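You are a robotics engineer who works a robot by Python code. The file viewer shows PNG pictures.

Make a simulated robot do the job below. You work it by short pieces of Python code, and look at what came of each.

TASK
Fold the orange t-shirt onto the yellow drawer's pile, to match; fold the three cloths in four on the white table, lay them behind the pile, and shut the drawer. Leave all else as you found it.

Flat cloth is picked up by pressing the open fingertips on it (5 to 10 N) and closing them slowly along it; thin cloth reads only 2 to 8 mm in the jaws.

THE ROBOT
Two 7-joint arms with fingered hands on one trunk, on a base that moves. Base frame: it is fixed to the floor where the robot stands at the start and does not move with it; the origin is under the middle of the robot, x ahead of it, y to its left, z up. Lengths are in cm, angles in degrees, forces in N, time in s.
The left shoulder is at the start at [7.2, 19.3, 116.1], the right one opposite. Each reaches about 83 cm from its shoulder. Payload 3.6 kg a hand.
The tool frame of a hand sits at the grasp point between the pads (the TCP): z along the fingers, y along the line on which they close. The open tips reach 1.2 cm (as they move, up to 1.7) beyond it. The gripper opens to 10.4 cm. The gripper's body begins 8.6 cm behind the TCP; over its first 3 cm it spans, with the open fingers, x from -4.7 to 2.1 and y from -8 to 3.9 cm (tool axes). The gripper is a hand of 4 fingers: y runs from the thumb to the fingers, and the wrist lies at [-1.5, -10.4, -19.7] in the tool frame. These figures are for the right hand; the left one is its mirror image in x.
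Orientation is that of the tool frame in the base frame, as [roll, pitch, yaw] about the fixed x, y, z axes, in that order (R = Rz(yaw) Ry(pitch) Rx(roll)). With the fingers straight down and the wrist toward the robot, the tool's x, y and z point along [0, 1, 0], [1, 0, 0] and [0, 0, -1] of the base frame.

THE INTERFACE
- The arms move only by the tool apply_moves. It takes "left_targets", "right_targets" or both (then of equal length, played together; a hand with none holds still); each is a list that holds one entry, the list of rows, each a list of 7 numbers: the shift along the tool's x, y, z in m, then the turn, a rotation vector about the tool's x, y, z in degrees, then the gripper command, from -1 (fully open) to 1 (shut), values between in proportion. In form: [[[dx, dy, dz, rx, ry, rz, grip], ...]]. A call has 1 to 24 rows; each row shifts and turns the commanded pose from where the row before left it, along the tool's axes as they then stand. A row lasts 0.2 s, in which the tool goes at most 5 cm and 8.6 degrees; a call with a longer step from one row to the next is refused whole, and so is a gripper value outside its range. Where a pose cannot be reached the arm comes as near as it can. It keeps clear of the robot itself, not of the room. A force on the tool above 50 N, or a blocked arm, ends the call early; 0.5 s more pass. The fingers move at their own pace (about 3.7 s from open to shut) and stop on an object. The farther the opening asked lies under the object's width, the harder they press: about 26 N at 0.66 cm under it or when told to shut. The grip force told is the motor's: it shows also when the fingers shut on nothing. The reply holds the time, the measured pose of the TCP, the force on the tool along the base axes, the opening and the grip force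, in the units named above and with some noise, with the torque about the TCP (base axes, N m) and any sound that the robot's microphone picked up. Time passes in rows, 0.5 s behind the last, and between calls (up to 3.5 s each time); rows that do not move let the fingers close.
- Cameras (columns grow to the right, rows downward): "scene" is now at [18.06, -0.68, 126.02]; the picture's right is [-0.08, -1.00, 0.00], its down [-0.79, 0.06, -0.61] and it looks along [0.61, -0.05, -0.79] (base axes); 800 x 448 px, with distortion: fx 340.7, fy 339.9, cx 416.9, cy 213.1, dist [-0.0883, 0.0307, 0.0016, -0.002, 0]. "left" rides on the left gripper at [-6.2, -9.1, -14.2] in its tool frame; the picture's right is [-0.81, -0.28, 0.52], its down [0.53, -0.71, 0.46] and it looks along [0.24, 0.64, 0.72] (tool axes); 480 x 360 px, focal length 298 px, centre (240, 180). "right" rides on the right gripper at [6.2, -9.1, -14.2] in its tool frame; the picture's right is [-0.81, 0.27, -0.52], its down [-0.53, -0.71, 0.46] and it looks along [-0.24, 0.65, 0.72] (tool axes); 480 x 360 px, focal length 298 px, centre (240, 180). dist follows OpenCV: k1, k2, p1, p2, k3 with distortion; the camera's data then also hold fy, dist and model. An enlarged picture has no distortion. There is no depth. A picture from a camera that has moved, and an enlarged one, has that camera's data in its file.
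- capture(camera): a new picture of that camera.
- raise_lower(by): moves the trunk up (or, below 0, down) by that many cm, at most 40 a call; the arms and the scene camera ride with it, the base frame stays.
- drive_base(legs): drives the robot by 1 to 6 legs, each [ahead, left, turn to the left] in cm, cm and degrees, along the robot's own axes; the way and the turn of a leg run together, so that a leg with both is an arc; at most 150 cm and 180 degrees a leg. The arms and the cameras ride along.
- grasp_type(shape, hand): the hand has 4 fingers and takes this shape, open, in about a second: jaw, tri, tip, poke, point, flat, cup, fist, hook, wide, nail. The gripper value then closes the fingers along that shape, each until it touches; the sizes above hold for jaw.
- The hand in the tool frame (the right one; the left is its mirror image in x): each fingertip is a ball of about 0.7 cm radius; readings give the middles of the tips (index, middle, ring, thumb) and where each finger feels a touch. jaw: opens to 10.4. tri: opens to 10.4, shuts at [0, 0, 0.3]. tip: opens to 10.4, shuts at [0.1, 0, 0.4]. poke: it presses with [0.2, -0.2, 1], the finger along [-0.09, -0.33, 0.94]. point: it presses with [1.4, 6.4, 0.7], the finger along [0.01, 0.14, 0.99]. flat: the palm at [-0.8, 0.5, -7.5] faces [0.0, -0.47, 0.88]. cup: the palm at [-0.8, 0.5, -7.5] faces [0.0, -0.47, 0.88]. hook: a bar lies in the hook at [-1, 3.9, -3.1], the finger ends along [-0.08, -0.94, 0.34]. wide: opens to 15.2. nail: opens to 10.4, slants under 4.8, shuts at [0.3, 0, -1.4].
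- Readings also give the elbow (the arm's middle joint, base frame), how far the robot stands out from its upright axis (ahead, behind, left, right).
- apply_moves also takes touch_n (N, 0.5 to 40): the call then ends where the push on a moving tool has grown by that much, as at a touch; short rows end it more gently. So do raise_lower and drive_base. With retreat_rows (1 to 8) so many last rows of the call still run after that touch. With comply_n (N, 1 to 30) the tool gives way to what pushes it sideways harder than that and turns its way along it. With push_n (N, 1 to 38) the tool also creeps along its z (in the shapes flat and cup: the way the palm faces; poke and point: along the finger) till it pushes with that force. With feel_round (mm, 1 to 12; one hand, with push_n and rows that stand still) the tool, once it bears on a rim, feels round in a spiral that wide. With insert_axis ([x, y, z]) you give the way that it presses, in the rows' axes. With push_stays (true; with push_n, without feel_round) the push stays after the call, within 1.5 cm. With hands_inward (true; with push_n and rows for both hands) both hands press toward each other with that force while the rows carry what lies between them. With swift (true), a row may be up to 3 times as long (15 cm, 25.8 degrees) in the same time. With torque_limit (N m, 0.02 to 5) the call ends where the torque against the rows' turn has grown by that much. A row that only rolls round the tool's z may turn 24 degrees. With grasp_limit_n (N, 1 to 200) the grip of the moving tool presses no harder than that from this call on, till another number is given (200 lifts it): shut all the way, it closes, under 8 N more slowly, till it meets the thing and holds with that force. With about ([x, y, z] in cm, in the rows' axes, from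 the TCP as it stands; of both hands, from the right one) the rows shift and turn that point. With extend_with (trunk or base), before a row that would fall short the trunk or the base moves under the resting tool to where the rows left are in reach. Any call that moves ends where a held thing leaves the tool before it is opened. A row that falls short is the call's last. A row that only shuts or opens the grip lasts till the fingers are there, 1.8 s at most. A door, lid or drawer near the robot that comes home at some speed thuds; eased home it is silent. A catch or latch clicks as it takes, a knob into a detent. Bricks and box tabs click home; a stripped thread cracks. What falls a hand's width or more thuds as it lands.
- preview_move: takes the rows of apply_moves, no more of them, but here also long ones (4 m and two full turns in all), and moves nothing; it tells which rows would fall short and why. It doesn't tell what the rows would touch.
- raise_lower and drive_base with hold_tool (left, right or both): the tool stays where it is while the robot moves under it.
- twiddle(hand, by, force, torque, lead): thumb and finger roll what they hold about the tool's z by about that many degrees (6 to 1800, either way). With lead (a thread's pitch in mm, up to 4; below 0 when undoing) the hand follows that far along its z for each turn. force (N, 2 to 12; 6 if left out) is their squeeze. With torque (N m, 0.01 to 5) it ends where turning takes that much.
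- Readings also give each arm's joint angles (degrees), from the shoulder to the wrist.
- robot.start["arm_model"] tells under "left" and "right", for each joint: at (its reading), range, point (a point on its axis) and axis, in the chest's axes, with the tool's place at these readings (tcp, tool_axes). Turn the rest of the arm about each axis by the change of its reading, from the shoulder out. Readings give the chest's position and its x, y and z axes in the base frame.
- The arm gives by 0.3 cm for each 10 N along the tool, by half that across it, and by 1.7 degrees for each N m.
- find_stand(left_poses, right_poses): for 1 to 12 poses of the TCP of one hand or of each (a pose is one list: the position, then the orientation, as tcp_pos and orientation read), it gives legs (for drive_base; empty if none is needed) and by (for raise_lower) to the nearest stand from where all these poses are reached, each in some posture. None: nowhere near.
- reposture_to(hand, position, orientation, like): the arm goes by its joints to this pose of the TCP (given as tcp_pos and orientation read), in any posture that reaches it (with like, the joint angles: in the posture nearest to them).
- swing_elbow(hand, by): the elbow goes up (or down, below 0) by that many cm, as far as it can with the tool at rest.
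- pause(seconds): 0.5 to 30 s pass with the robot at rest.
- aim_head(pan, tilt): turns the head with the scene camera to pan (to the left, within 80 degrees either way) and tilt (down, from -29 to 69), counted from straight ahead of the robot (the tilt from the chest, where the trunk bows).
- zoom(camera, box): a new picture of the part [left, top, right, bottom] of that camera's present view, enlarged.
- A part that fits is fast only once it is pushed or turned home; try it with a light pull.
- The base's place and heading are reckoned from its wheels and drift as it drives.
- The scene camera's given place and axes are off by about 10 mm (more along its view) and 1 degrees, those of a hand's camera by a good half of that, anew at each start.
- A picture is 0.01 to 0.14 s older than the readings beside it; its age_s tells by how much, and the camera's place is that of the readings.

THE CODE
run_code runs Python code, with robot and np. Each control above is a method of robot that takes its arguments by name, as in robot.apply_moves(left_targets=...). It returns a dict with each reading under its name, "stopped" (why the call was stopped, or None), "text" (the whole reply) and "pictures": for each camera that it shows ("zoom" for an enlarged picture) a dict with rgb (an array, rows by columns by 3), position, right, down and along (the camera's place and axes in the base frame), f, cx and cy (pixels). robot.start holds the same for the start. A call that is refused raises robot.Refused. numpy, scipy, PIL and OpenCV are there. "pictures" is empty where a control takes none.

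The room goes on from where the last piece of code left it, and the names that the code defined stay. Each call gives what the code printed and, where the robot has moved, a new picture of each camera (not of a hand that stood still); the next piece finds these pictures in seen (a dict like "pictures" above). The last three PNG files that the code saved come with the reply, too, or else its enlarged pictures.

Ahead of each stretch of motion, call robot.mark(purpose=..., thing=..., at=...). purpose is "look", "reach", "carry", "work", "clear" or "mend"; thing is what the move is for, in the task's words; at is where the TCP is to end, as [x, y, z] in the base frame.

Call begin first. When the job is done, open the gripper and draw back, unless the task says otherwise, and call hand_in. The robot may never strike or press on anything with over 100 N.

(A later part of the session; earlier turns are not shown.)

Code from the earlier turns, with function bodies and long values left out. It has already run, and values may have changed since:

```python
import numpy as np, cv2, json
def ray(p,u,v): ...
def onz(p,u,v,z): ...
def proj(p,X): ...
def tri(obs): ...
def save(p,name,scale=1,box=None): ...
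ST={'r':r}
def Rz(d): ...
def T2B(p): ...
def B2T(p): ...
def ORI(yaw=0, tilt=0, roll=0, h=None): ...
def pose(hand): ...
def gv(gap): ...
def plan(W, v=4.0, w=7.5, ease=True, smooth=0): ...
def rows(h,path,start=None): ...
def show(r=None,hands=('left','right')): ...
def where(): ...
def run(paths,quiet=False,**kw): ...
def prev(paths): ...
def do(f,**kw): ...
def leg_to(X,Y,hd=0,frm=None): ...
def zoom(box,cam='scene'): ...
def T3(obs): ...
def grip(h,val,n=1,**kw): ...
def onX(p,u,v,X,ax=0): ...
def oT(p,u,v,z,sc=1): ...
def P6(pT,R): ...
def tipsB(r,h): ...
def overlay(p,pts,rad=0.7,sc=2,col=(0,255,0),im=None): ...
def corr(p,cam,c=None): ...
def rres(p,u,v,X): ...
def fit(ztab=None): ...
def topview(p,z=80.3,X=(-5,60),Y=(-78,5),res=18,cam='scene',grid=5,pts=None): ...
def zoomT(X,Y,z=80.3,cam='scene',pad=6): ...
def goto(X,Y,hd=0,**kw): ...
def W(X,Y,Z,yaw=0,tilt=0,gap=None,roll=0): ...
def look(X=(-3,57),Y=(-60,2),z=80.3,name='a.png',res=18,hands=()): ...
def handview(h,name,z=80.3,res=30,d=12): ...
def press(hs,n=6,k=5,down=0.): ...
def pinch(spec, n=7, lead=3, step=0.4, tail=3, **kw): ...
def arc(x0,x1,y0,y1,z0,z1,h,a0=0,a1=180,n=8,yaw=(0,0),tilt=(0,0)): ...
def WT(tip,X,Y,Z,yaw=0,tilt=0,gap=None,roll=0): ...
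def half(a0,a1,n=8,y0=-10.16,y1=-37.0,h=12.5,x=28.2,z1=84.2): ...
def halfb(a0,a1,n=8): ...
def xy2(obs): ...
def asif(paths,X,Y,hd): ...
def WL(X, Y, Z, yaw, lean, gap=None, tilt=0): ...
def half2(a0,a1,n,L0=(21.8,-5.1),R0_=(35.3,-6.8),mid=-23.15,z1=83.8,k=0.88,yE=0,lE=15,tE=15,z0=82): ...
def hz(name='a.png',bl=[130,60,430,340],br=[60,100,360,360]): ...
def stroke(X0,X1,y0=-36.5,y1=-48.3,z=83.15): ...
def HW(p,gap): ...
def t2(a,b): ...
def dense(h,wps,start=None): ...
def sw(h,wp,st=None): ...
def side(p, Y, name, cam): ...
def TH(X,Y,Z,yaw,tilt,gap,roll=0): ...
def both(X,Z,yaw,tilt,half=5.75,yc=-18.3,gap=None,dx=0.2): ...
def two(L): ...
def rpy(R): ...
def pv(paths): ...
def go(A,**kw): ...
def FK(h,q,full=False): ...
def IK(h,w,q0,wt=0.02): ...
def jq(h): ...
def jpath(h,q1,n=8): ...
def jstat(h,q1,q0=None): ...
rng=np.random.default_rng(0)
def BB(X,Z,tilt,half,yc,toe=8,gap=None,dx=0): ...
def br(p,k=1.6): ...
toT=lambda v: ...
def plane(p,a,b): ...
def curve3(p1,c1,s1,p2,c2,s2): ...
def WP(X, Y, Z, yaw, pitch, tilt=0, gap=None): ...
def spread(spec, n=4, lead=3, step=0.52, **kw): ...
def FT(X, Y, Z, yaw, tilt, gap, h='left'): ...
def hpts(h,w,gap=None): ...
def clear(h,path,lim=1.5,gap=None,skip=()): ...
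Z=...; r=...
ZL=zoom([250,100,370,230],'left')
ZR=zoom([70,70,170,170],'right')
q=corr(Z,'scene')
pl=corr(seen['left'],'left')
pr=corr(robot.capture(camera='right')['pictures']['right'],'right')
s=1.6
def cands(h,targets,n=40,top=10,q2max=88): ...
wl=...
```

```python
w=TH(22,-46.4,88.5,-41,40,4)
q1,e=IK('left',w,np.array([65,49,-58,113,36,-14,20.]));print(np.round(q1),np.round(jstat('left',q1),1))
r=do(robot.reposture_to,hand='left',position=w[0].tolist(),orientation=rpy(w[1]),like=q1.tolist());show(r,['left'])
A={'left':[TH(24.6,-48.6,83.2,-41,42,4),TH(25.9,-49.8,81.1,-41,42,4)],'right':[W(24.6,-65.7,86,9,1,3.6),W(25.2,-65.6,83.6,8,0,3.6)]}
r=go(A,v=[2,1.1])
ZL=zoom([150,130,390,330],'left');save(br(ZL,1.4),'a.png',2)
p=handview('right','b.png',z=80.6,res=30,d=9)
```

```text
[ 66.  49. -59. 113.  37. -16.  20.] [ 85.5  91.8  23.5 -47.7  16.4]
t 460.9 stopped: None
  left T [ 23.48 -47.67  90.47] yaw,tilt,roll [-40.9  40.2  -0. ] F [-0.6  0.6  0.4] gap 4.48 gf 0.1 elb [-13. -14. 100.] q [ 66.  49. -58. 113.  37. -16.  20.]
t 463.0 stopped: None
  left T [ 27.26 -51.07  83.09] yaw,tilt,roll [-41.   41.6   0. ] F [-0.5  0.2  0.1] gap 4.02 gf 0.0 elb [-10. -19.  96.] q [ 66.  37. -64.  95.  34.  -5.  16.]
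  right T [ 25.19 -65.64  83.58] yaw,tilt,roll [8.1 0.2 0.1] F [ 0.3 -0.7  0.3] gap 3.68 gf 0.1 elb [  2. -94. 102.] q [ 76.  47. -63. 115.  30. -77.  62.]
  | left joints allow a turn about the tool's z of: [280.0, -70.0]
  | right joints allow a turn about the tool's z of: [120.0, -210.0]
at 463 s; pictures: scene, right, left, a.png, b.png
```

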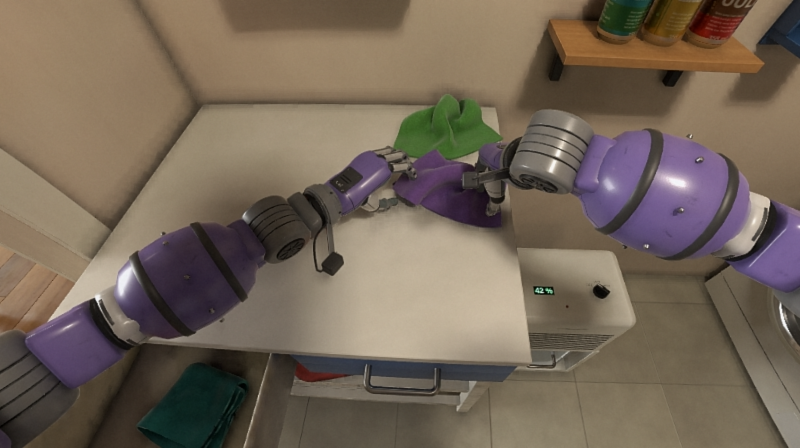

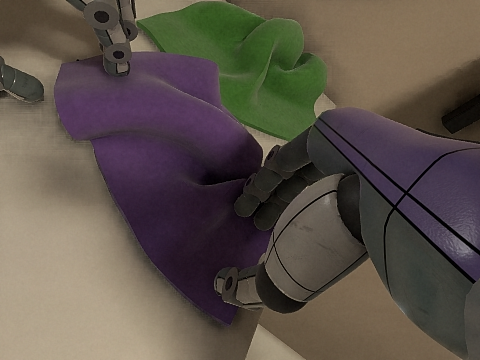

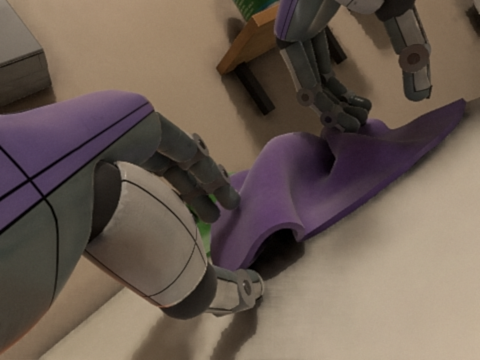

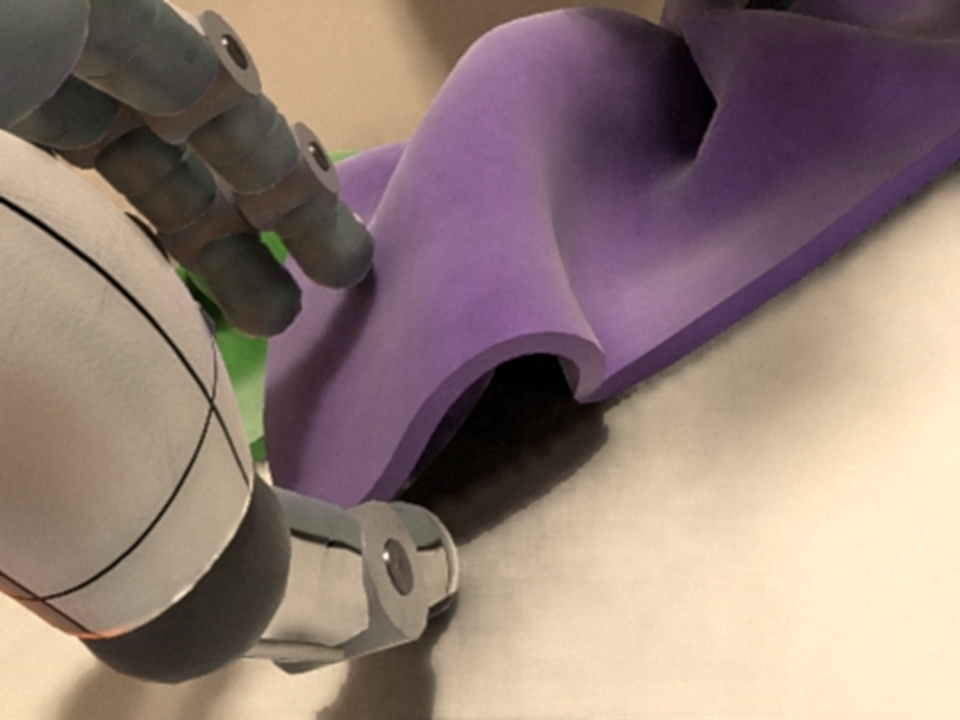

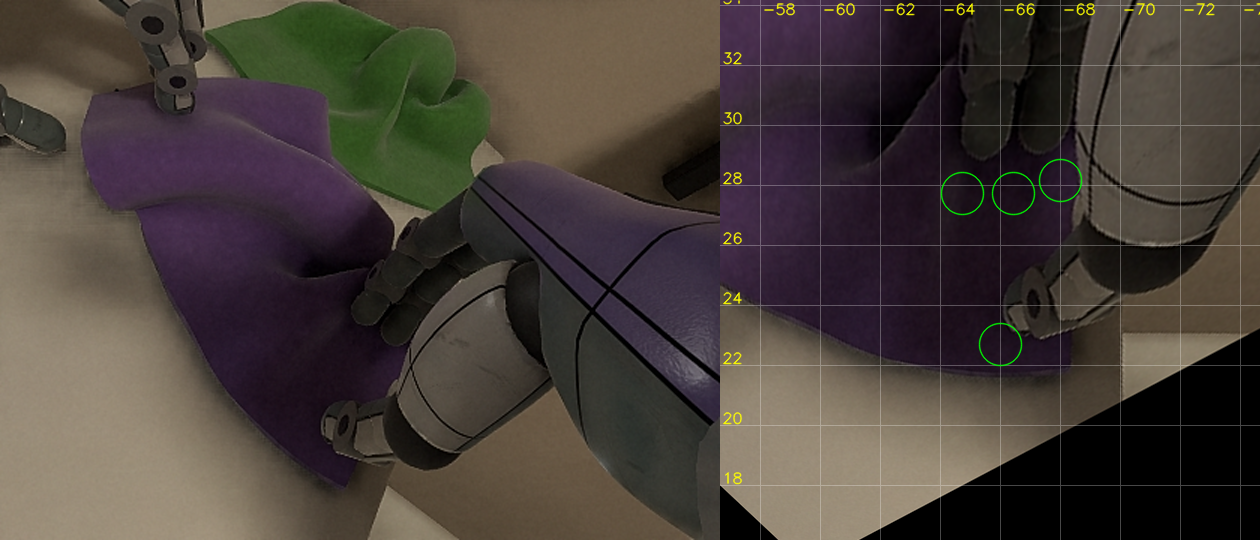

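```python
wl=[TH(26.0,-50.7,80.95,-41,42,4),TH(27.5,-52.1,80.95,-41,42,3.4),TH(28.3,-52.7,81.1,-41,42,1.2)]
P=plan({'left':wl,'right':[W(25.3,-65.6,83,8,0),W(25.4,-65.6,82.3,8,0),W(25.5,-65.6,81.8,8,0)]},v=[0.7,0.7,0.22],ease=False)
for h in P: P[h]+=[(P[h][-1][0],P[h][-1][1],1. if h=='left' else P[h][-1][2])]*2
r=run(P,grasp_limit_n=14)
ZL=zoom([150,130,390,330],'left');save(br(ZL,1.4),'a.png',2)
r=pinch({'right':(3.6,0.3)},n=6,lead=4,grasp_limit_n=14)
ZR=zoom([100,130,400,350],'right');save(br(ZR,1.5),'b.png',2)
```

```text
t 465.6 stopped: None
  left T [ 28.8  -53.21  82.15] yaw,tilt,roll [-41.   42.3  -0.1] F [-0.5  0.3  0.3] gap 1.28 gf 13.7 elb [ -9. -21.  95.] q [ 66.  32. -64.  90.  33.  -4.  15.]
  right T [ 25.54 -65.59  81.82] yaw,tilt,roll [8.  0.2 0.1] F [ 0.2 -1.3  1. ] gap 3.68 gf 0.0 elb [  2. -94. 101.] q [ 76.  47. -65. 113.  29. -74.  62.]
  | left_mean force: [-0.63, -0.05, 0.33]
  | right_mean force: [0.93, -0.8, 1.06]
  | left joints allow a turn about the tool's z of: [280.0, -60.0]
  | right joints allow a turn about the tool's z of: [120.0, -210.0]
t 469.3 stopped: None
  right T [ 26.43 -65.4   81.38] yaw,tilt,roll [ 8.   0.1 -0.2] F [-0.8 -1.2  6.9] gap 0.92 gf 14.2 elb [  2. -93. 101.] q [ 76.  46. -65. 110.  29. -74.  61.]
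  | left_mean force: [-0.64, -0.06, 0.2]
  | right_mean force: [0.2, -1.54, 6.54]
  | right joints allow a turn about the tool's z of: [130.0, -200.0]
at 469 s; pictures: scene, right, left, a.png, b.png
```

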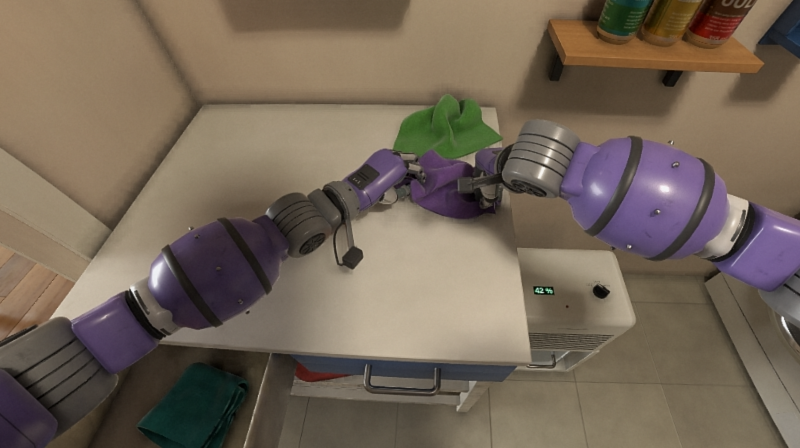

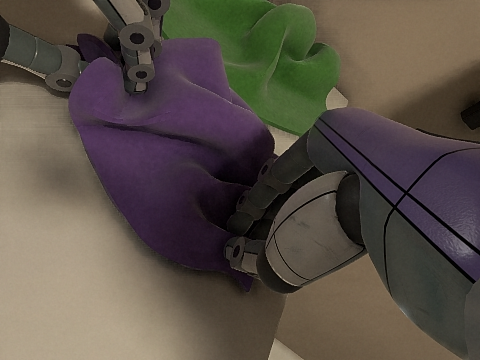

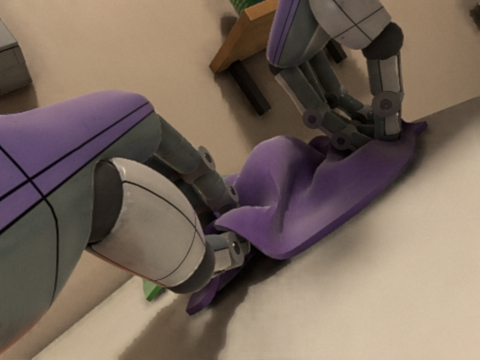

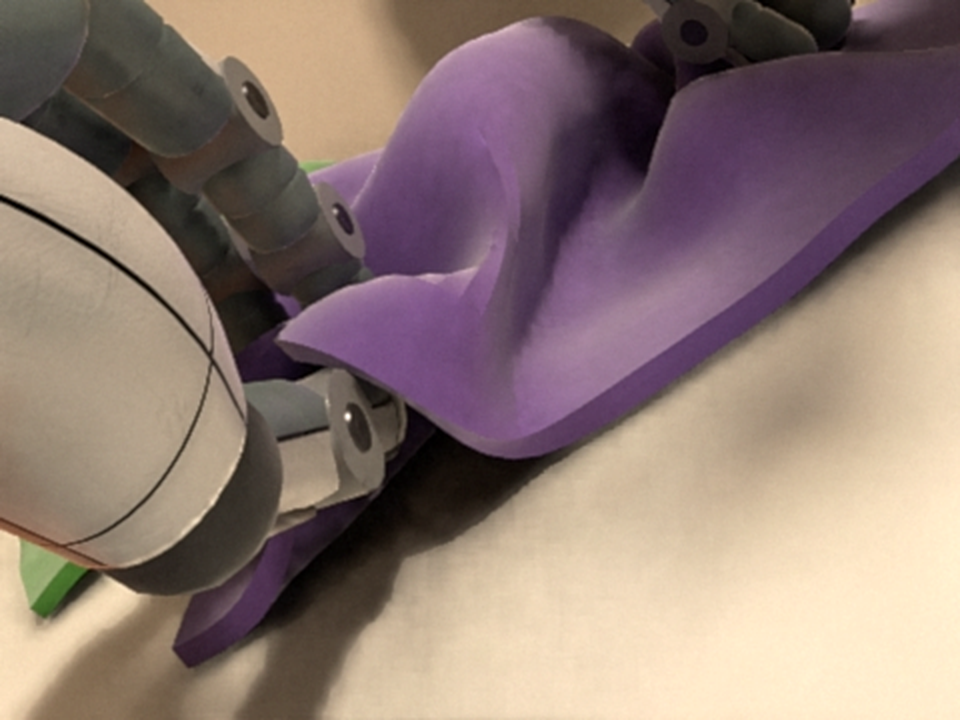

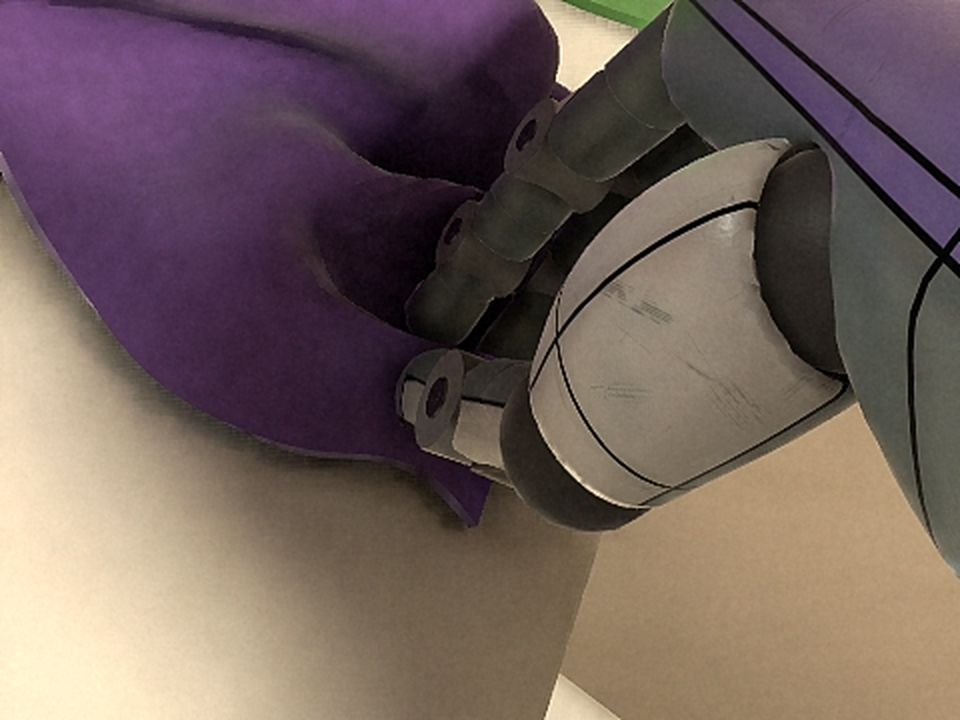

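```python
robot.mark(purpose='work',thing='purple cloth',at=T2B([13,-34,105]).tolist())
A={'left':[W(28.4,-52.3,84.2,-39,40),W(26.5,-47,93,-26,28),W(21,-37.5,102.5,-16,18),W(14,-25.5,106,-10,12)],
   'right':[W(26.4,-65.4,83.3,8,1),W(25.5,-63.5,92,10,5),W(20.5,-54.7,101.5,10,8),W(14,-42.9,105,10,10)]}
r=go(A,v=[0.9,2.4,3.2,3],smooth=1)
Z=zoom([130,20,450,300]);save(br(Z,1.3),'a.png',1.6)
```

```text
t 473.4 stopped: None
  left T [ 14.06 -25.5  106.02] yaw,tilt,roll [-10.  12.   0.] F [-0.5 -0.2 -0.5] gap 1.04 gf 13.9 elb [-22.  -7. 113.] q [ 68.  79. -20. 131.  73. -67.  30.]
  right T [ 14.1  -42.94 104.79] yaw,tilt,roll [ 9.9  9.7 -0.1] F [ 0.  -0.4 -0.1] gap 0.64 gf 13.9 elb [ 12. -74. 121.] q [ 126.    9.  -84.  118.   54. -105.  101.]
  | left joints allow a turn about the tool's z of: [200.0, -130.0]
  | right joints allow a turn about the tool's z of: [90.0, -250.0]
at 474 s; pictures: scene, right, left, a.png
```

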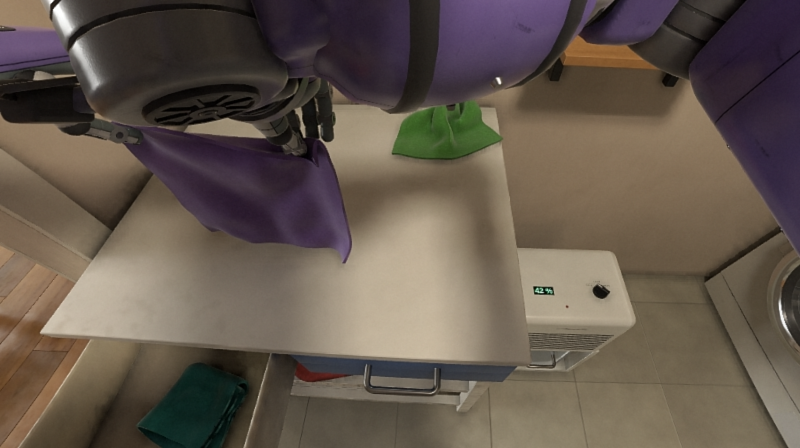

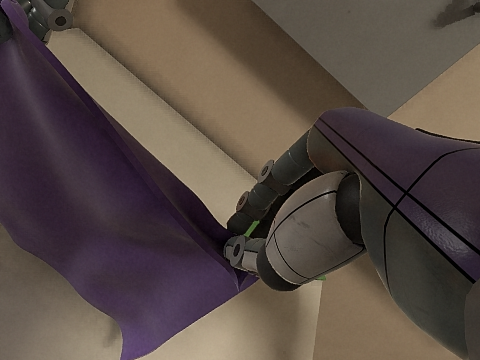

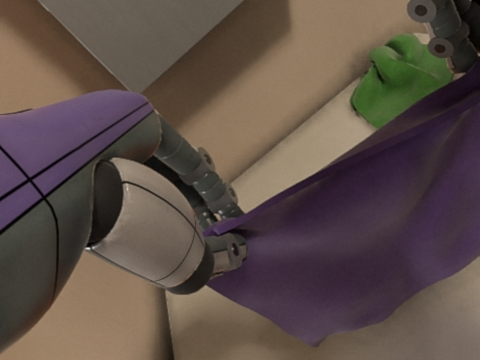

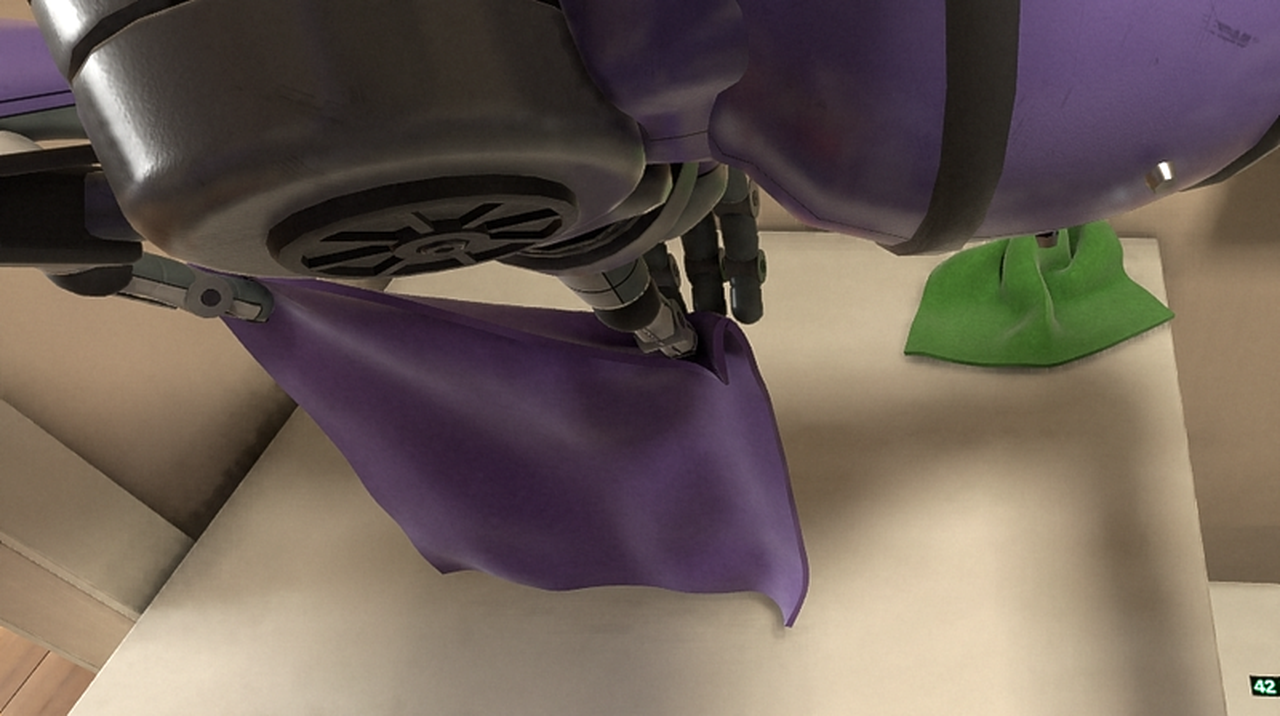

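```python
def PB(X,Z,tl=10,tr=8,yl=-25.6,yr=-42.8,dz=-1.0,dx=0): return W(X,yl,Z,-9,tl),W(X+dx,yr,Z+dz,9,tr)
r=go(two([PB(14,103.3),PB(18,98.8),PB(25.5,91,10,6,dz=-0.7,dx=-0.4),PB(31,85.6,8,4,dz=-0.3,dx=-0.8)]),v=[1.6,2.4,2.6,2],smooth=1)
Za=look((0,40),(-52,-12),80.4,'a.png',22,hands=['left','right']);save(br(Za,1.3),'b.png',1.6)
```

```text
t 480.8 stopped: None
  left T [ 30.97 -25.65  85.51] yaw,tilt,roll [-9.4  8.1  0. ] F [-0.2  0.2 -0.2] gap 1.04 gf 13.5 elb [-10. -15. 100.] q [ 71.  44. -40.  88.  49. -56.  11.]
  right T [ 30.24 -42.79  85.28] yaw,tilt,roll [9.1 4.  0. ] F [ 0.2 -0.8  0.3] gap 0.62 gf 14.3 elb [ 12. -73. 111.] q [ 110.    9. -101.   81.   41.  -69.   85.]
  | left joints allow a turn about the tool's z of: [80.0, -80.0]
  | right joints allow a turn about the tool's z of: [70.0, -50.0]
at 481 s; pictures: scene, right, left, a.png, b.png
```

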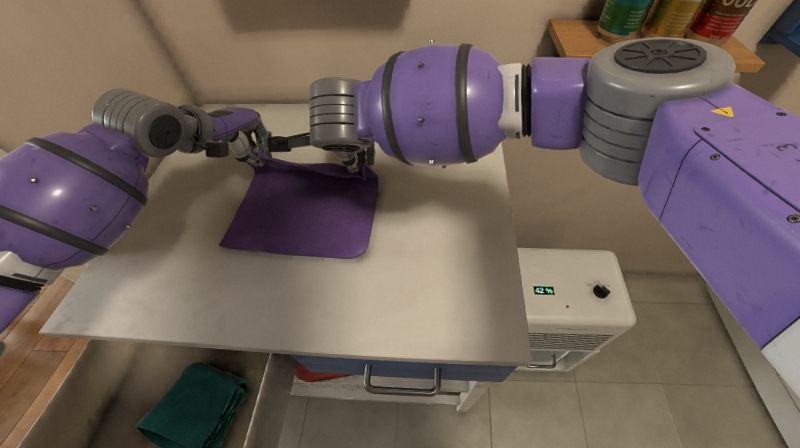

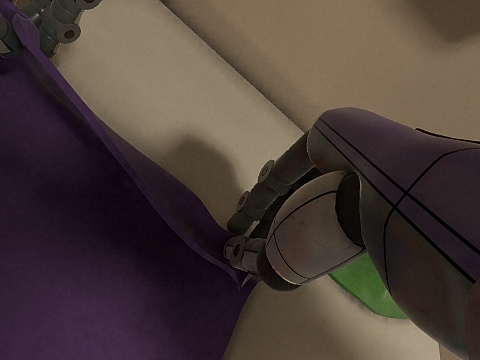

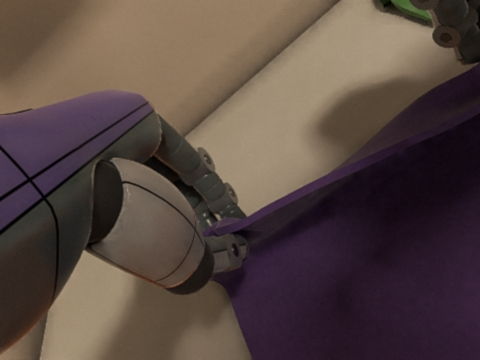

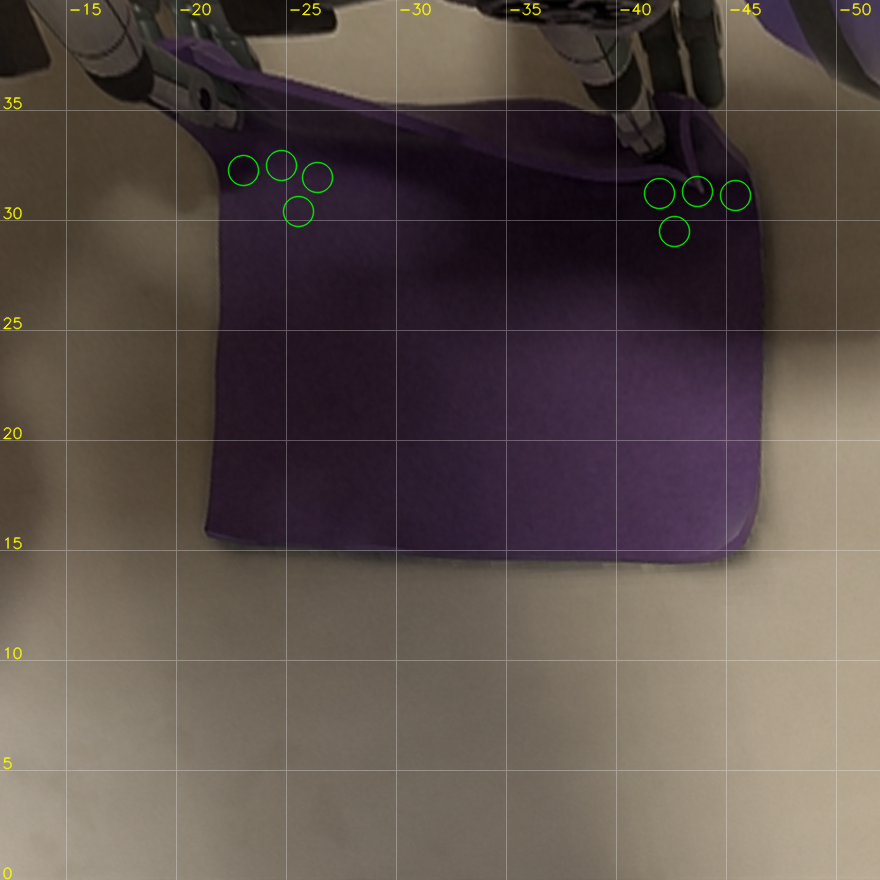

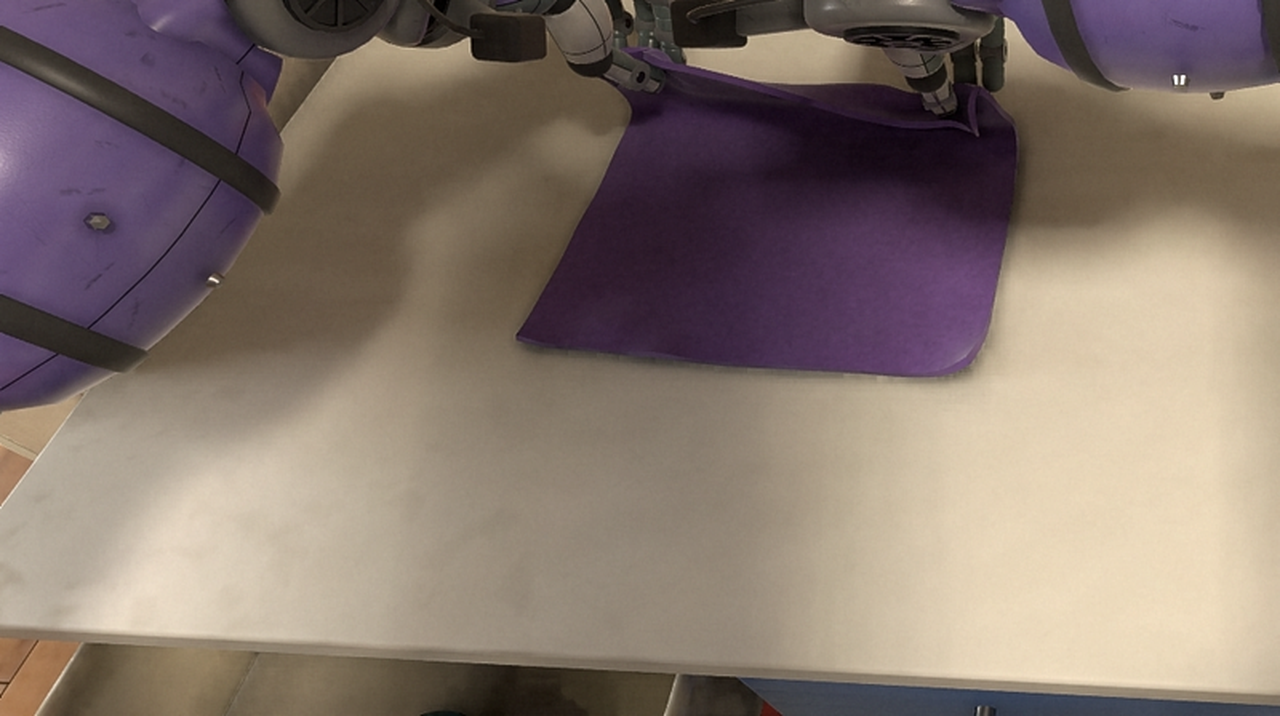

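```python
robot.mark(purpose='work',thing='purple cloth',at=T2B([19.2,-34,82.8]).tolist())
A={'left':[W(28,-25.6,87.8,-9,12),W(24,-25.5,87.3,-9,20),W(20.6,-25.4,84.9,-9,27),W(19.2,-25.3,82.9,-9,30)],
   'right':[W(27.5,-42.8,87.2,9,4),W(23.8,-42.8,86.6,9,3),W(20.5,-42.7,84.3,9,2),W(19.3,-42.6,82.6,9,2)]}
r=go(A,v=[1.6,1.8,1.6,1.1],smooth=1)
Za=look((5,40),(-52,-12),81.3,'a.png',24,hands=['left','right']);hz('b.png')
```

```text
t 483.5 stopped: None
  left T [ 19.2  -25.31  82.94] yaw,tilt,roll [-8.9 30.  -0.1] F [-0.3  0.1  0. ] gap 1.0 gf 14.0 elb [-27. -12.  98.] q [ 24.  57. -18. 115.  18. -24.  36.]
  right T [ 19.3  -42.53  82.56] yaw,tilt,roll [ 9.1  2.2 -0. ] F [ 0.6 -0.7  0.3] gap 0.62 gf 14.0 elb [ 11. -74. 109.] q [ 107.    9. -104.  100.   36.  -82.  100.]
  | left joints allow a turn about the tool's z of: [20.0, -70.0]
  | right joints allow a turn about the tool's z of: [100.0, -60.0]
at 483 s; pictures: scene, right, left, a.png, b.png
```

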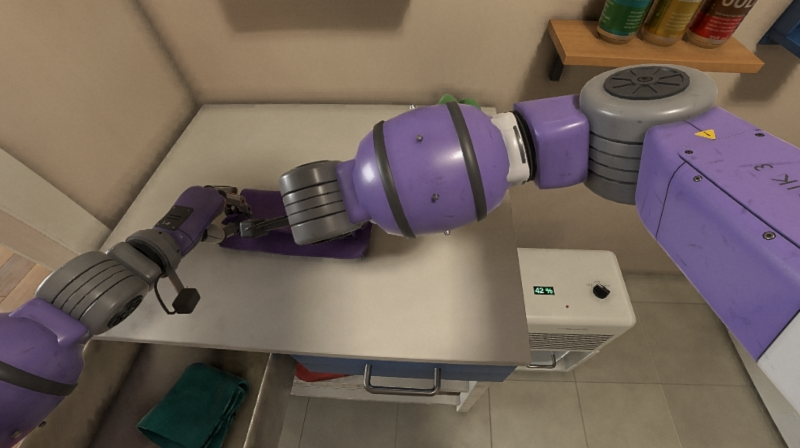

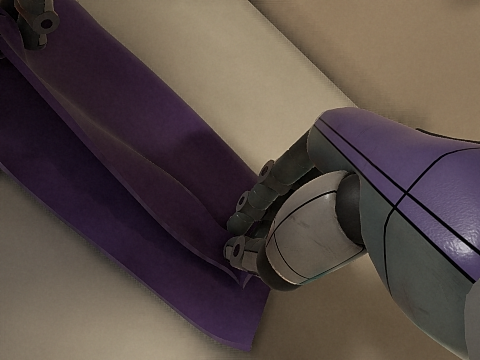

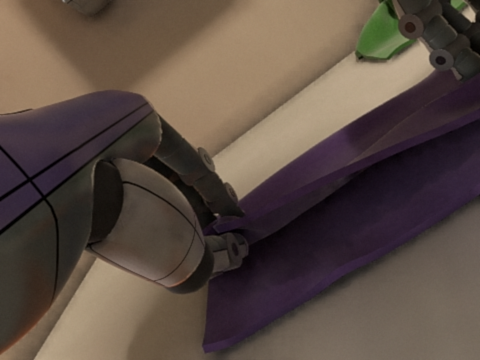

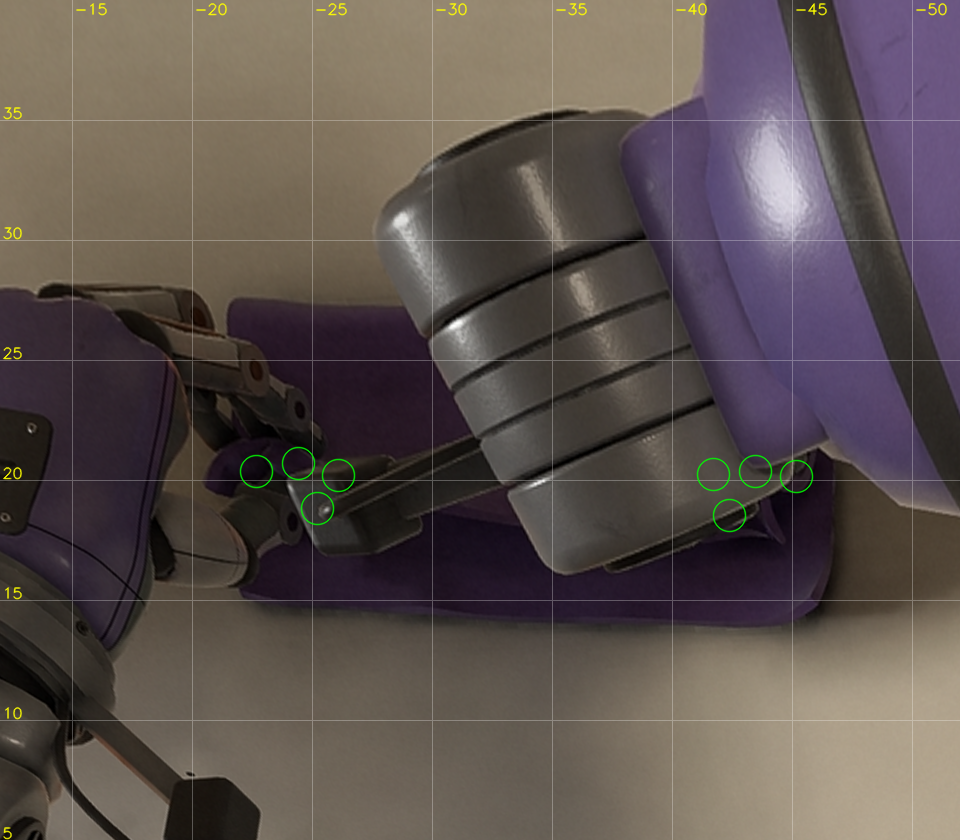

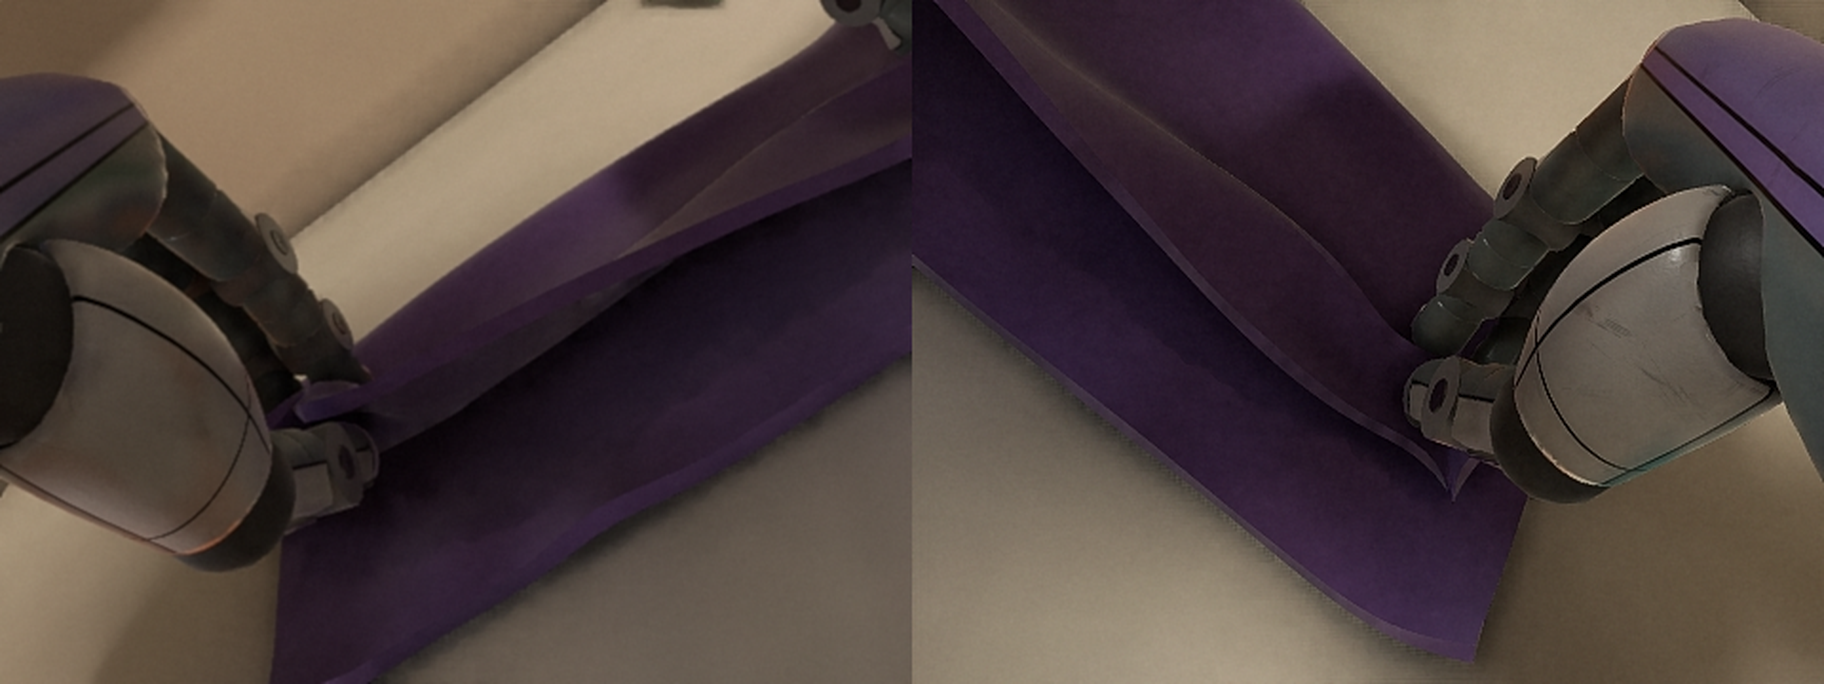

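```python
where()
```

```text
robot T [-29.05 -57.54] hd 8.2 chest [-23.46 -56.95 117.21] bow 28.6 travel [-39.6, 14.0] out [56.0, 26.0, 53.0, 27.0] head [-5.1, 52.1]
at 483 s; pictures: none, as the robot has not moved
```

```python
print(ST['r']['text'])
Z=look(X=(5,57),Y=(-75,-10),name='a.png',res=16,hands=('left','right'))
save(robot.capture(camera='left')['pictures']['left']['rgb'],'b.png')
save(robot.capture(camera='right')['pictures']['right']['rgb'],'c.png')
```

```text
time_s: 483.5
left_tcp_pos: [75.38, 5.08, 82.94]
left_orientation: [150.0, 0.1, 124.6]
left_force: [-0.3, -0.1, 0.0]
left_ft_torque: [-0.01, -0.02, -0.02]
left_finger_gap: 1.0
left_grip_force: 14.0
left_shape: jaw
left_fingertips: [[-0.62, 1.09, 0.34], [1.09, 1.32, 0.38], [2.75, 0.83, 0.0], [0.03, -0.49, 0.04]]
left_joint angles: [24.5, 57.2, -17.8, 115.3, 18.0, -23.5, 36.3]
left_elbow: [33.0, -16.8, 98.4]
right_tcp_pos: [87.33, -7.33, 82.56]
right_orientation: [177.8, 0.0, 142.7]
right_force: [0.9, -0.1, 0.3]
right_ft_torque: [0.02, 0.13, 0.08]
right_finger_gap: 0.62
right_grip_force: 14.0
right_shape: jaw
right_fingertips: [[0.64, 1.04, 0.35], [-1.08, 0.87, 0.35], [-2.74, 0.42, 0.12], [0.26, -0.74, 0.14]]
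right_joint angles: [106.6, 9.1, -103.8, 99.7, 35.7, -81.6, 100.4]
right_elbow: [103.1, -35.3, 109.1]
left joints allow a turn about the tool's z of: [20.0, -70.0]
right joints allow a turn about the tool's z of: [100.0, -60.0]
trunk travel left (down, up): [-39.6, 14.0]
robot x, y, heading: [62.67, -51.54, 51.8]
stands out: [56.0, 26.0, 53.0, 27.0]
chest position: [66.31, -47.26, 117.21]
chest axes: [[0.545, 0.6886, -0.4783], [-0.7841, 0.6206, 0.0], [0.2969, 0.3751, 0.8782]]
head pan, tilt: [-5.1, 52.1]
at 483 s; pictures: a.png, b.png, c.png
```

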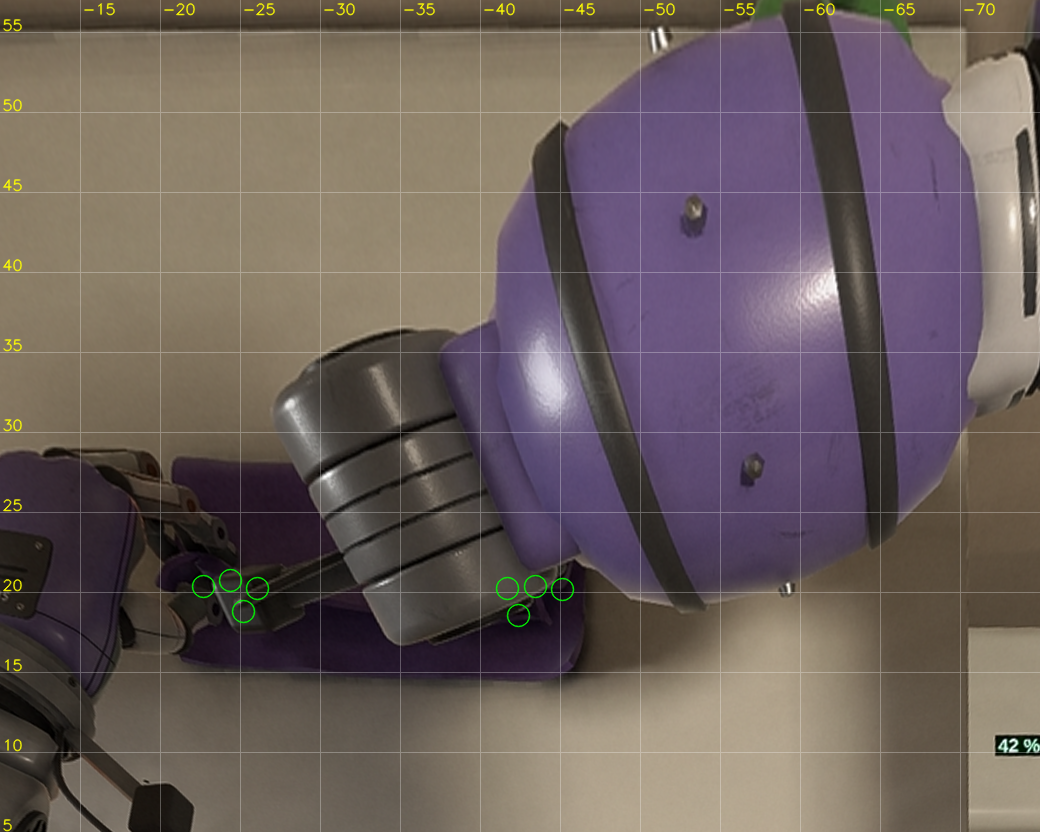

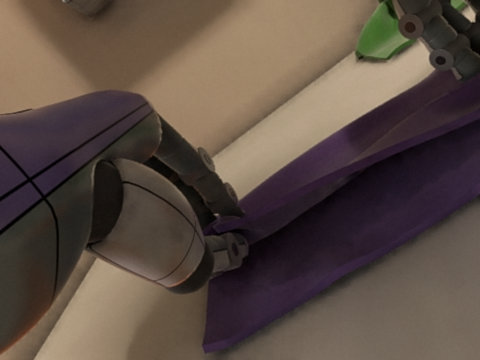

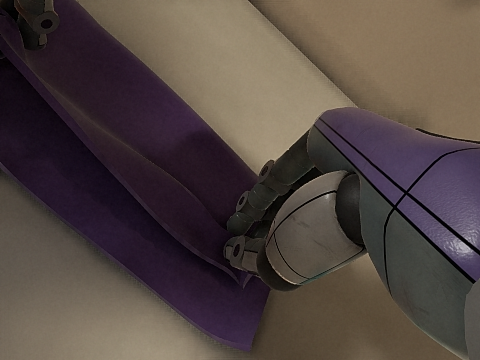

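```python
a=zoom([140,170,380,350],'left');b=zoom([140,170,380,350],'right')
save(br(a,2.0),'a.png');save(br(b,2.0),'b.png')
print([B2T(q) for q in tipsB(ST['r'],'left')]);print([B2T(q) for q in tipsB(ST['r'],'right')])
```

```text
[array([ 20.21, -26.09,  83.19]), array([ 20.69, -24.44,  83.27]), array([ 20.34, -22.7 ,  83.35]), array([ 18.81, -25.21,  82.66])]
[array([ 20.24, -41.73,  82.25]), array([ 20.34, -43.46,  82.24]), array([ 20.15, -45.17,  82.46]), array([ 18.53, -42.39,  82.39])]
at 483 s; pictures: a.png, b.png
```

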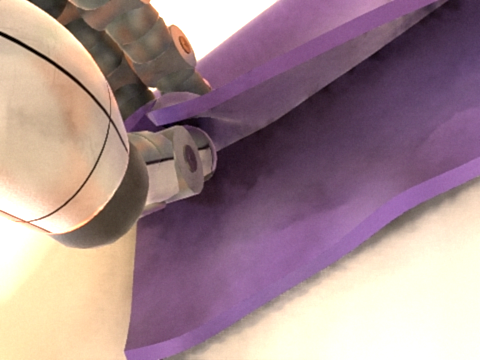

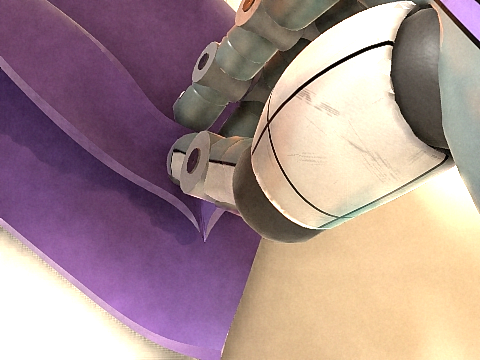

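```python
robot.mark(purpose='work',thing='purple cloth',at=T2B([18.4,-42.5,82.3]).tolist())
go({'left':[W(18.3,-25.2,82.9,-9,33)],'right':[W(18.6,-42.6,82.3,9,2)]},v=1.0)
robot.mark(purpose='clear',thing='purple cloth',at=T2B([17,-42.8,86]).tolist())
spread({'right':(1.0,3.4,0.5)},n=3,lead=3,step=0.6,grasp_limit_n=200)
a=zoom([140,170,380,350],'right');save(br(a,1.6),'b.png')
print([B2T(q) for q in tipsB(ST['r'],'right')])
```

```text
t 484.4 stopped: None
  left T [ 18.34 -25.21  82.94] yaw,tilt,roll [-8.7 32.8  0. ] F [-0.1  0.4  0. ] gap 1.0 gf 13.7 elb [-28. -13.  98.] q [ 19.  55. -13. 116.  14. -20.  37.]
  right T [ 18.61 -42.65  82.39] yaw,tilt,roll [9.1 1.7 0.1] F [ 0.5 -0.8  0.1] gap 0.62 gf 14.2 elb [ 11. -74. 109.] q [ 106.    9. -104.  101.   36.  -82.  101.]
  | left joints allow a turn about the tool's z of: [20.0, -80.0]
  | right joints allow a turn about the tool's z of: [110.0, -70.0]
t 486.4 stopped: None
  right T [ 17.42 -42.78  82.31] yaw,tilt,roll [9.1 1.7 0.1] F [ 0.5 -0.9  0. ] gap 3.32 gf 0.2 elb [ 11. -74. 109.] q [ 106.    9. -104.  103.   35.  -84.  102.]
  | right joints allow a turn about the tool's z of: [110.0, -70.0]
[array([ 19.63, -41.85,  81.97]), array([ 20.04, -43.51,  81.98]), array([ 20.29, -45.06,  82.42]), array([ 14.93, -43.16,  81.94])]
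at 486 s; pictures: scene, right, left, b.png
```

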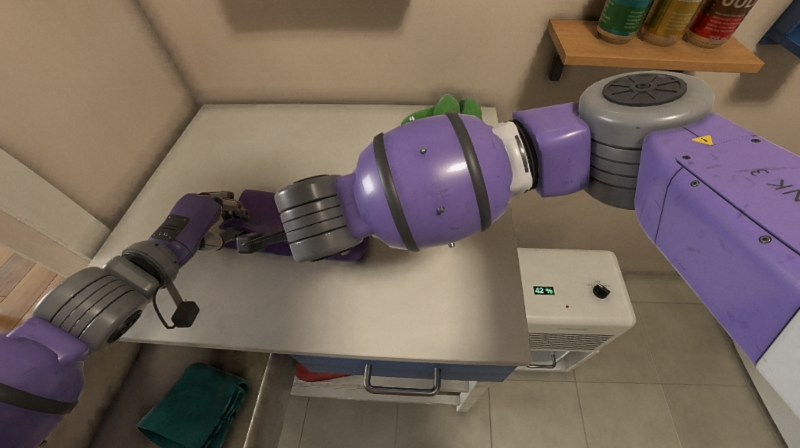

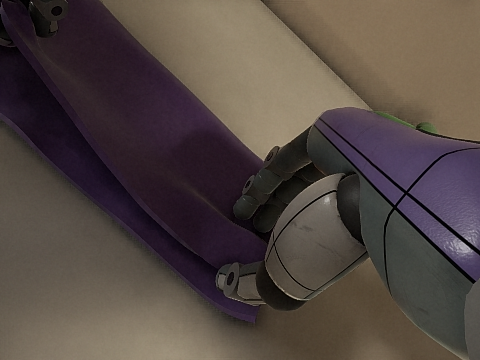

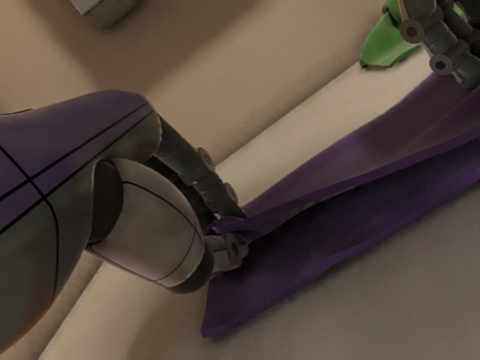

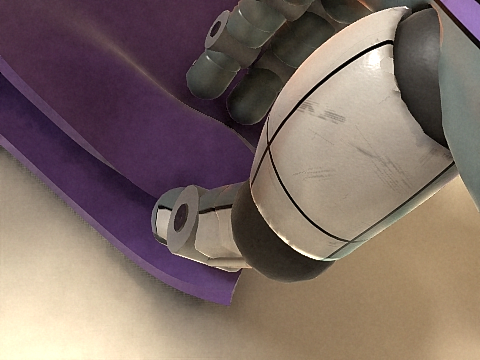

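```python
robot.mark(purpose='clear',thing='purple cloth',at=T2B([12,-22,91]).tolist())
A={'left':[W(17.6,-25.1,82.9,-9,33,1.9),W(15.6,-24.8,82.9,-9,30,2.6),W(13.0,-24.4,83.2,-9,28,3.0)],
   'right':[W(17.4,-42.8,83.6,9,2,3.4),W(17.0,-43.3,86.5,9,5,3.6),W(15.0,-45.5,90,11,12,4)]}
go(A,v=[0.5,1.6,2.5],ease=False)
A={'left':[W(11.5,-23,87,-16,24,3.6),W(13,-22,91,-35,18,3.9)],
   'right':[W(9,-51,92,18,24,5),W(1,-56,92,25,36,7)]}
go(A,smooth=1)
Z=look(X=(5,40),Y=(-58,-10),name='a.png',res=22,z=80.8)
```

```text
t 488.2 stopped: None
  left T [ 12.93 -24.48  83.24] yaw,tilt,roll [-9.2 28.1  0.2] F [-0.3  0.3  0.4] gap 2.92 gf 0.1 elb [-32. -11. 101.] q [  3.  61.  -2. 124.  15. -22.  40.]
  right T [ 14.99 -45.56  90.02] yaw,tilt,roll [10.6 12.2  0.1] F [ 0.4 -0.6  0.2] gap 3.96 gf 0.1 elb [ 12. -76. 112.] q [ 112.   14. -103.  122.   30.  -97.  108.]
  | left joints allow a turn about the tool's z of: [20.0, -150.0]
  | right joints allow a turn about the tool's z of: [70.0, -90.0]
NOT RUN 7 right hand would fall short: row 4, 5, 6, 7 (row 4: joint 4 at its end (1 is at the shoulder); short by 2.7 cm and 4.0 degrees; the last pose is in reach with the trunk moved by 10.0 cm; with extend_with the robot looks for a place from which the rows are in r {'left': [32.4, 37.5], 'right': [23.7, 17.6]}
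at 488 s; pictures: scene, right, left, a.png
```

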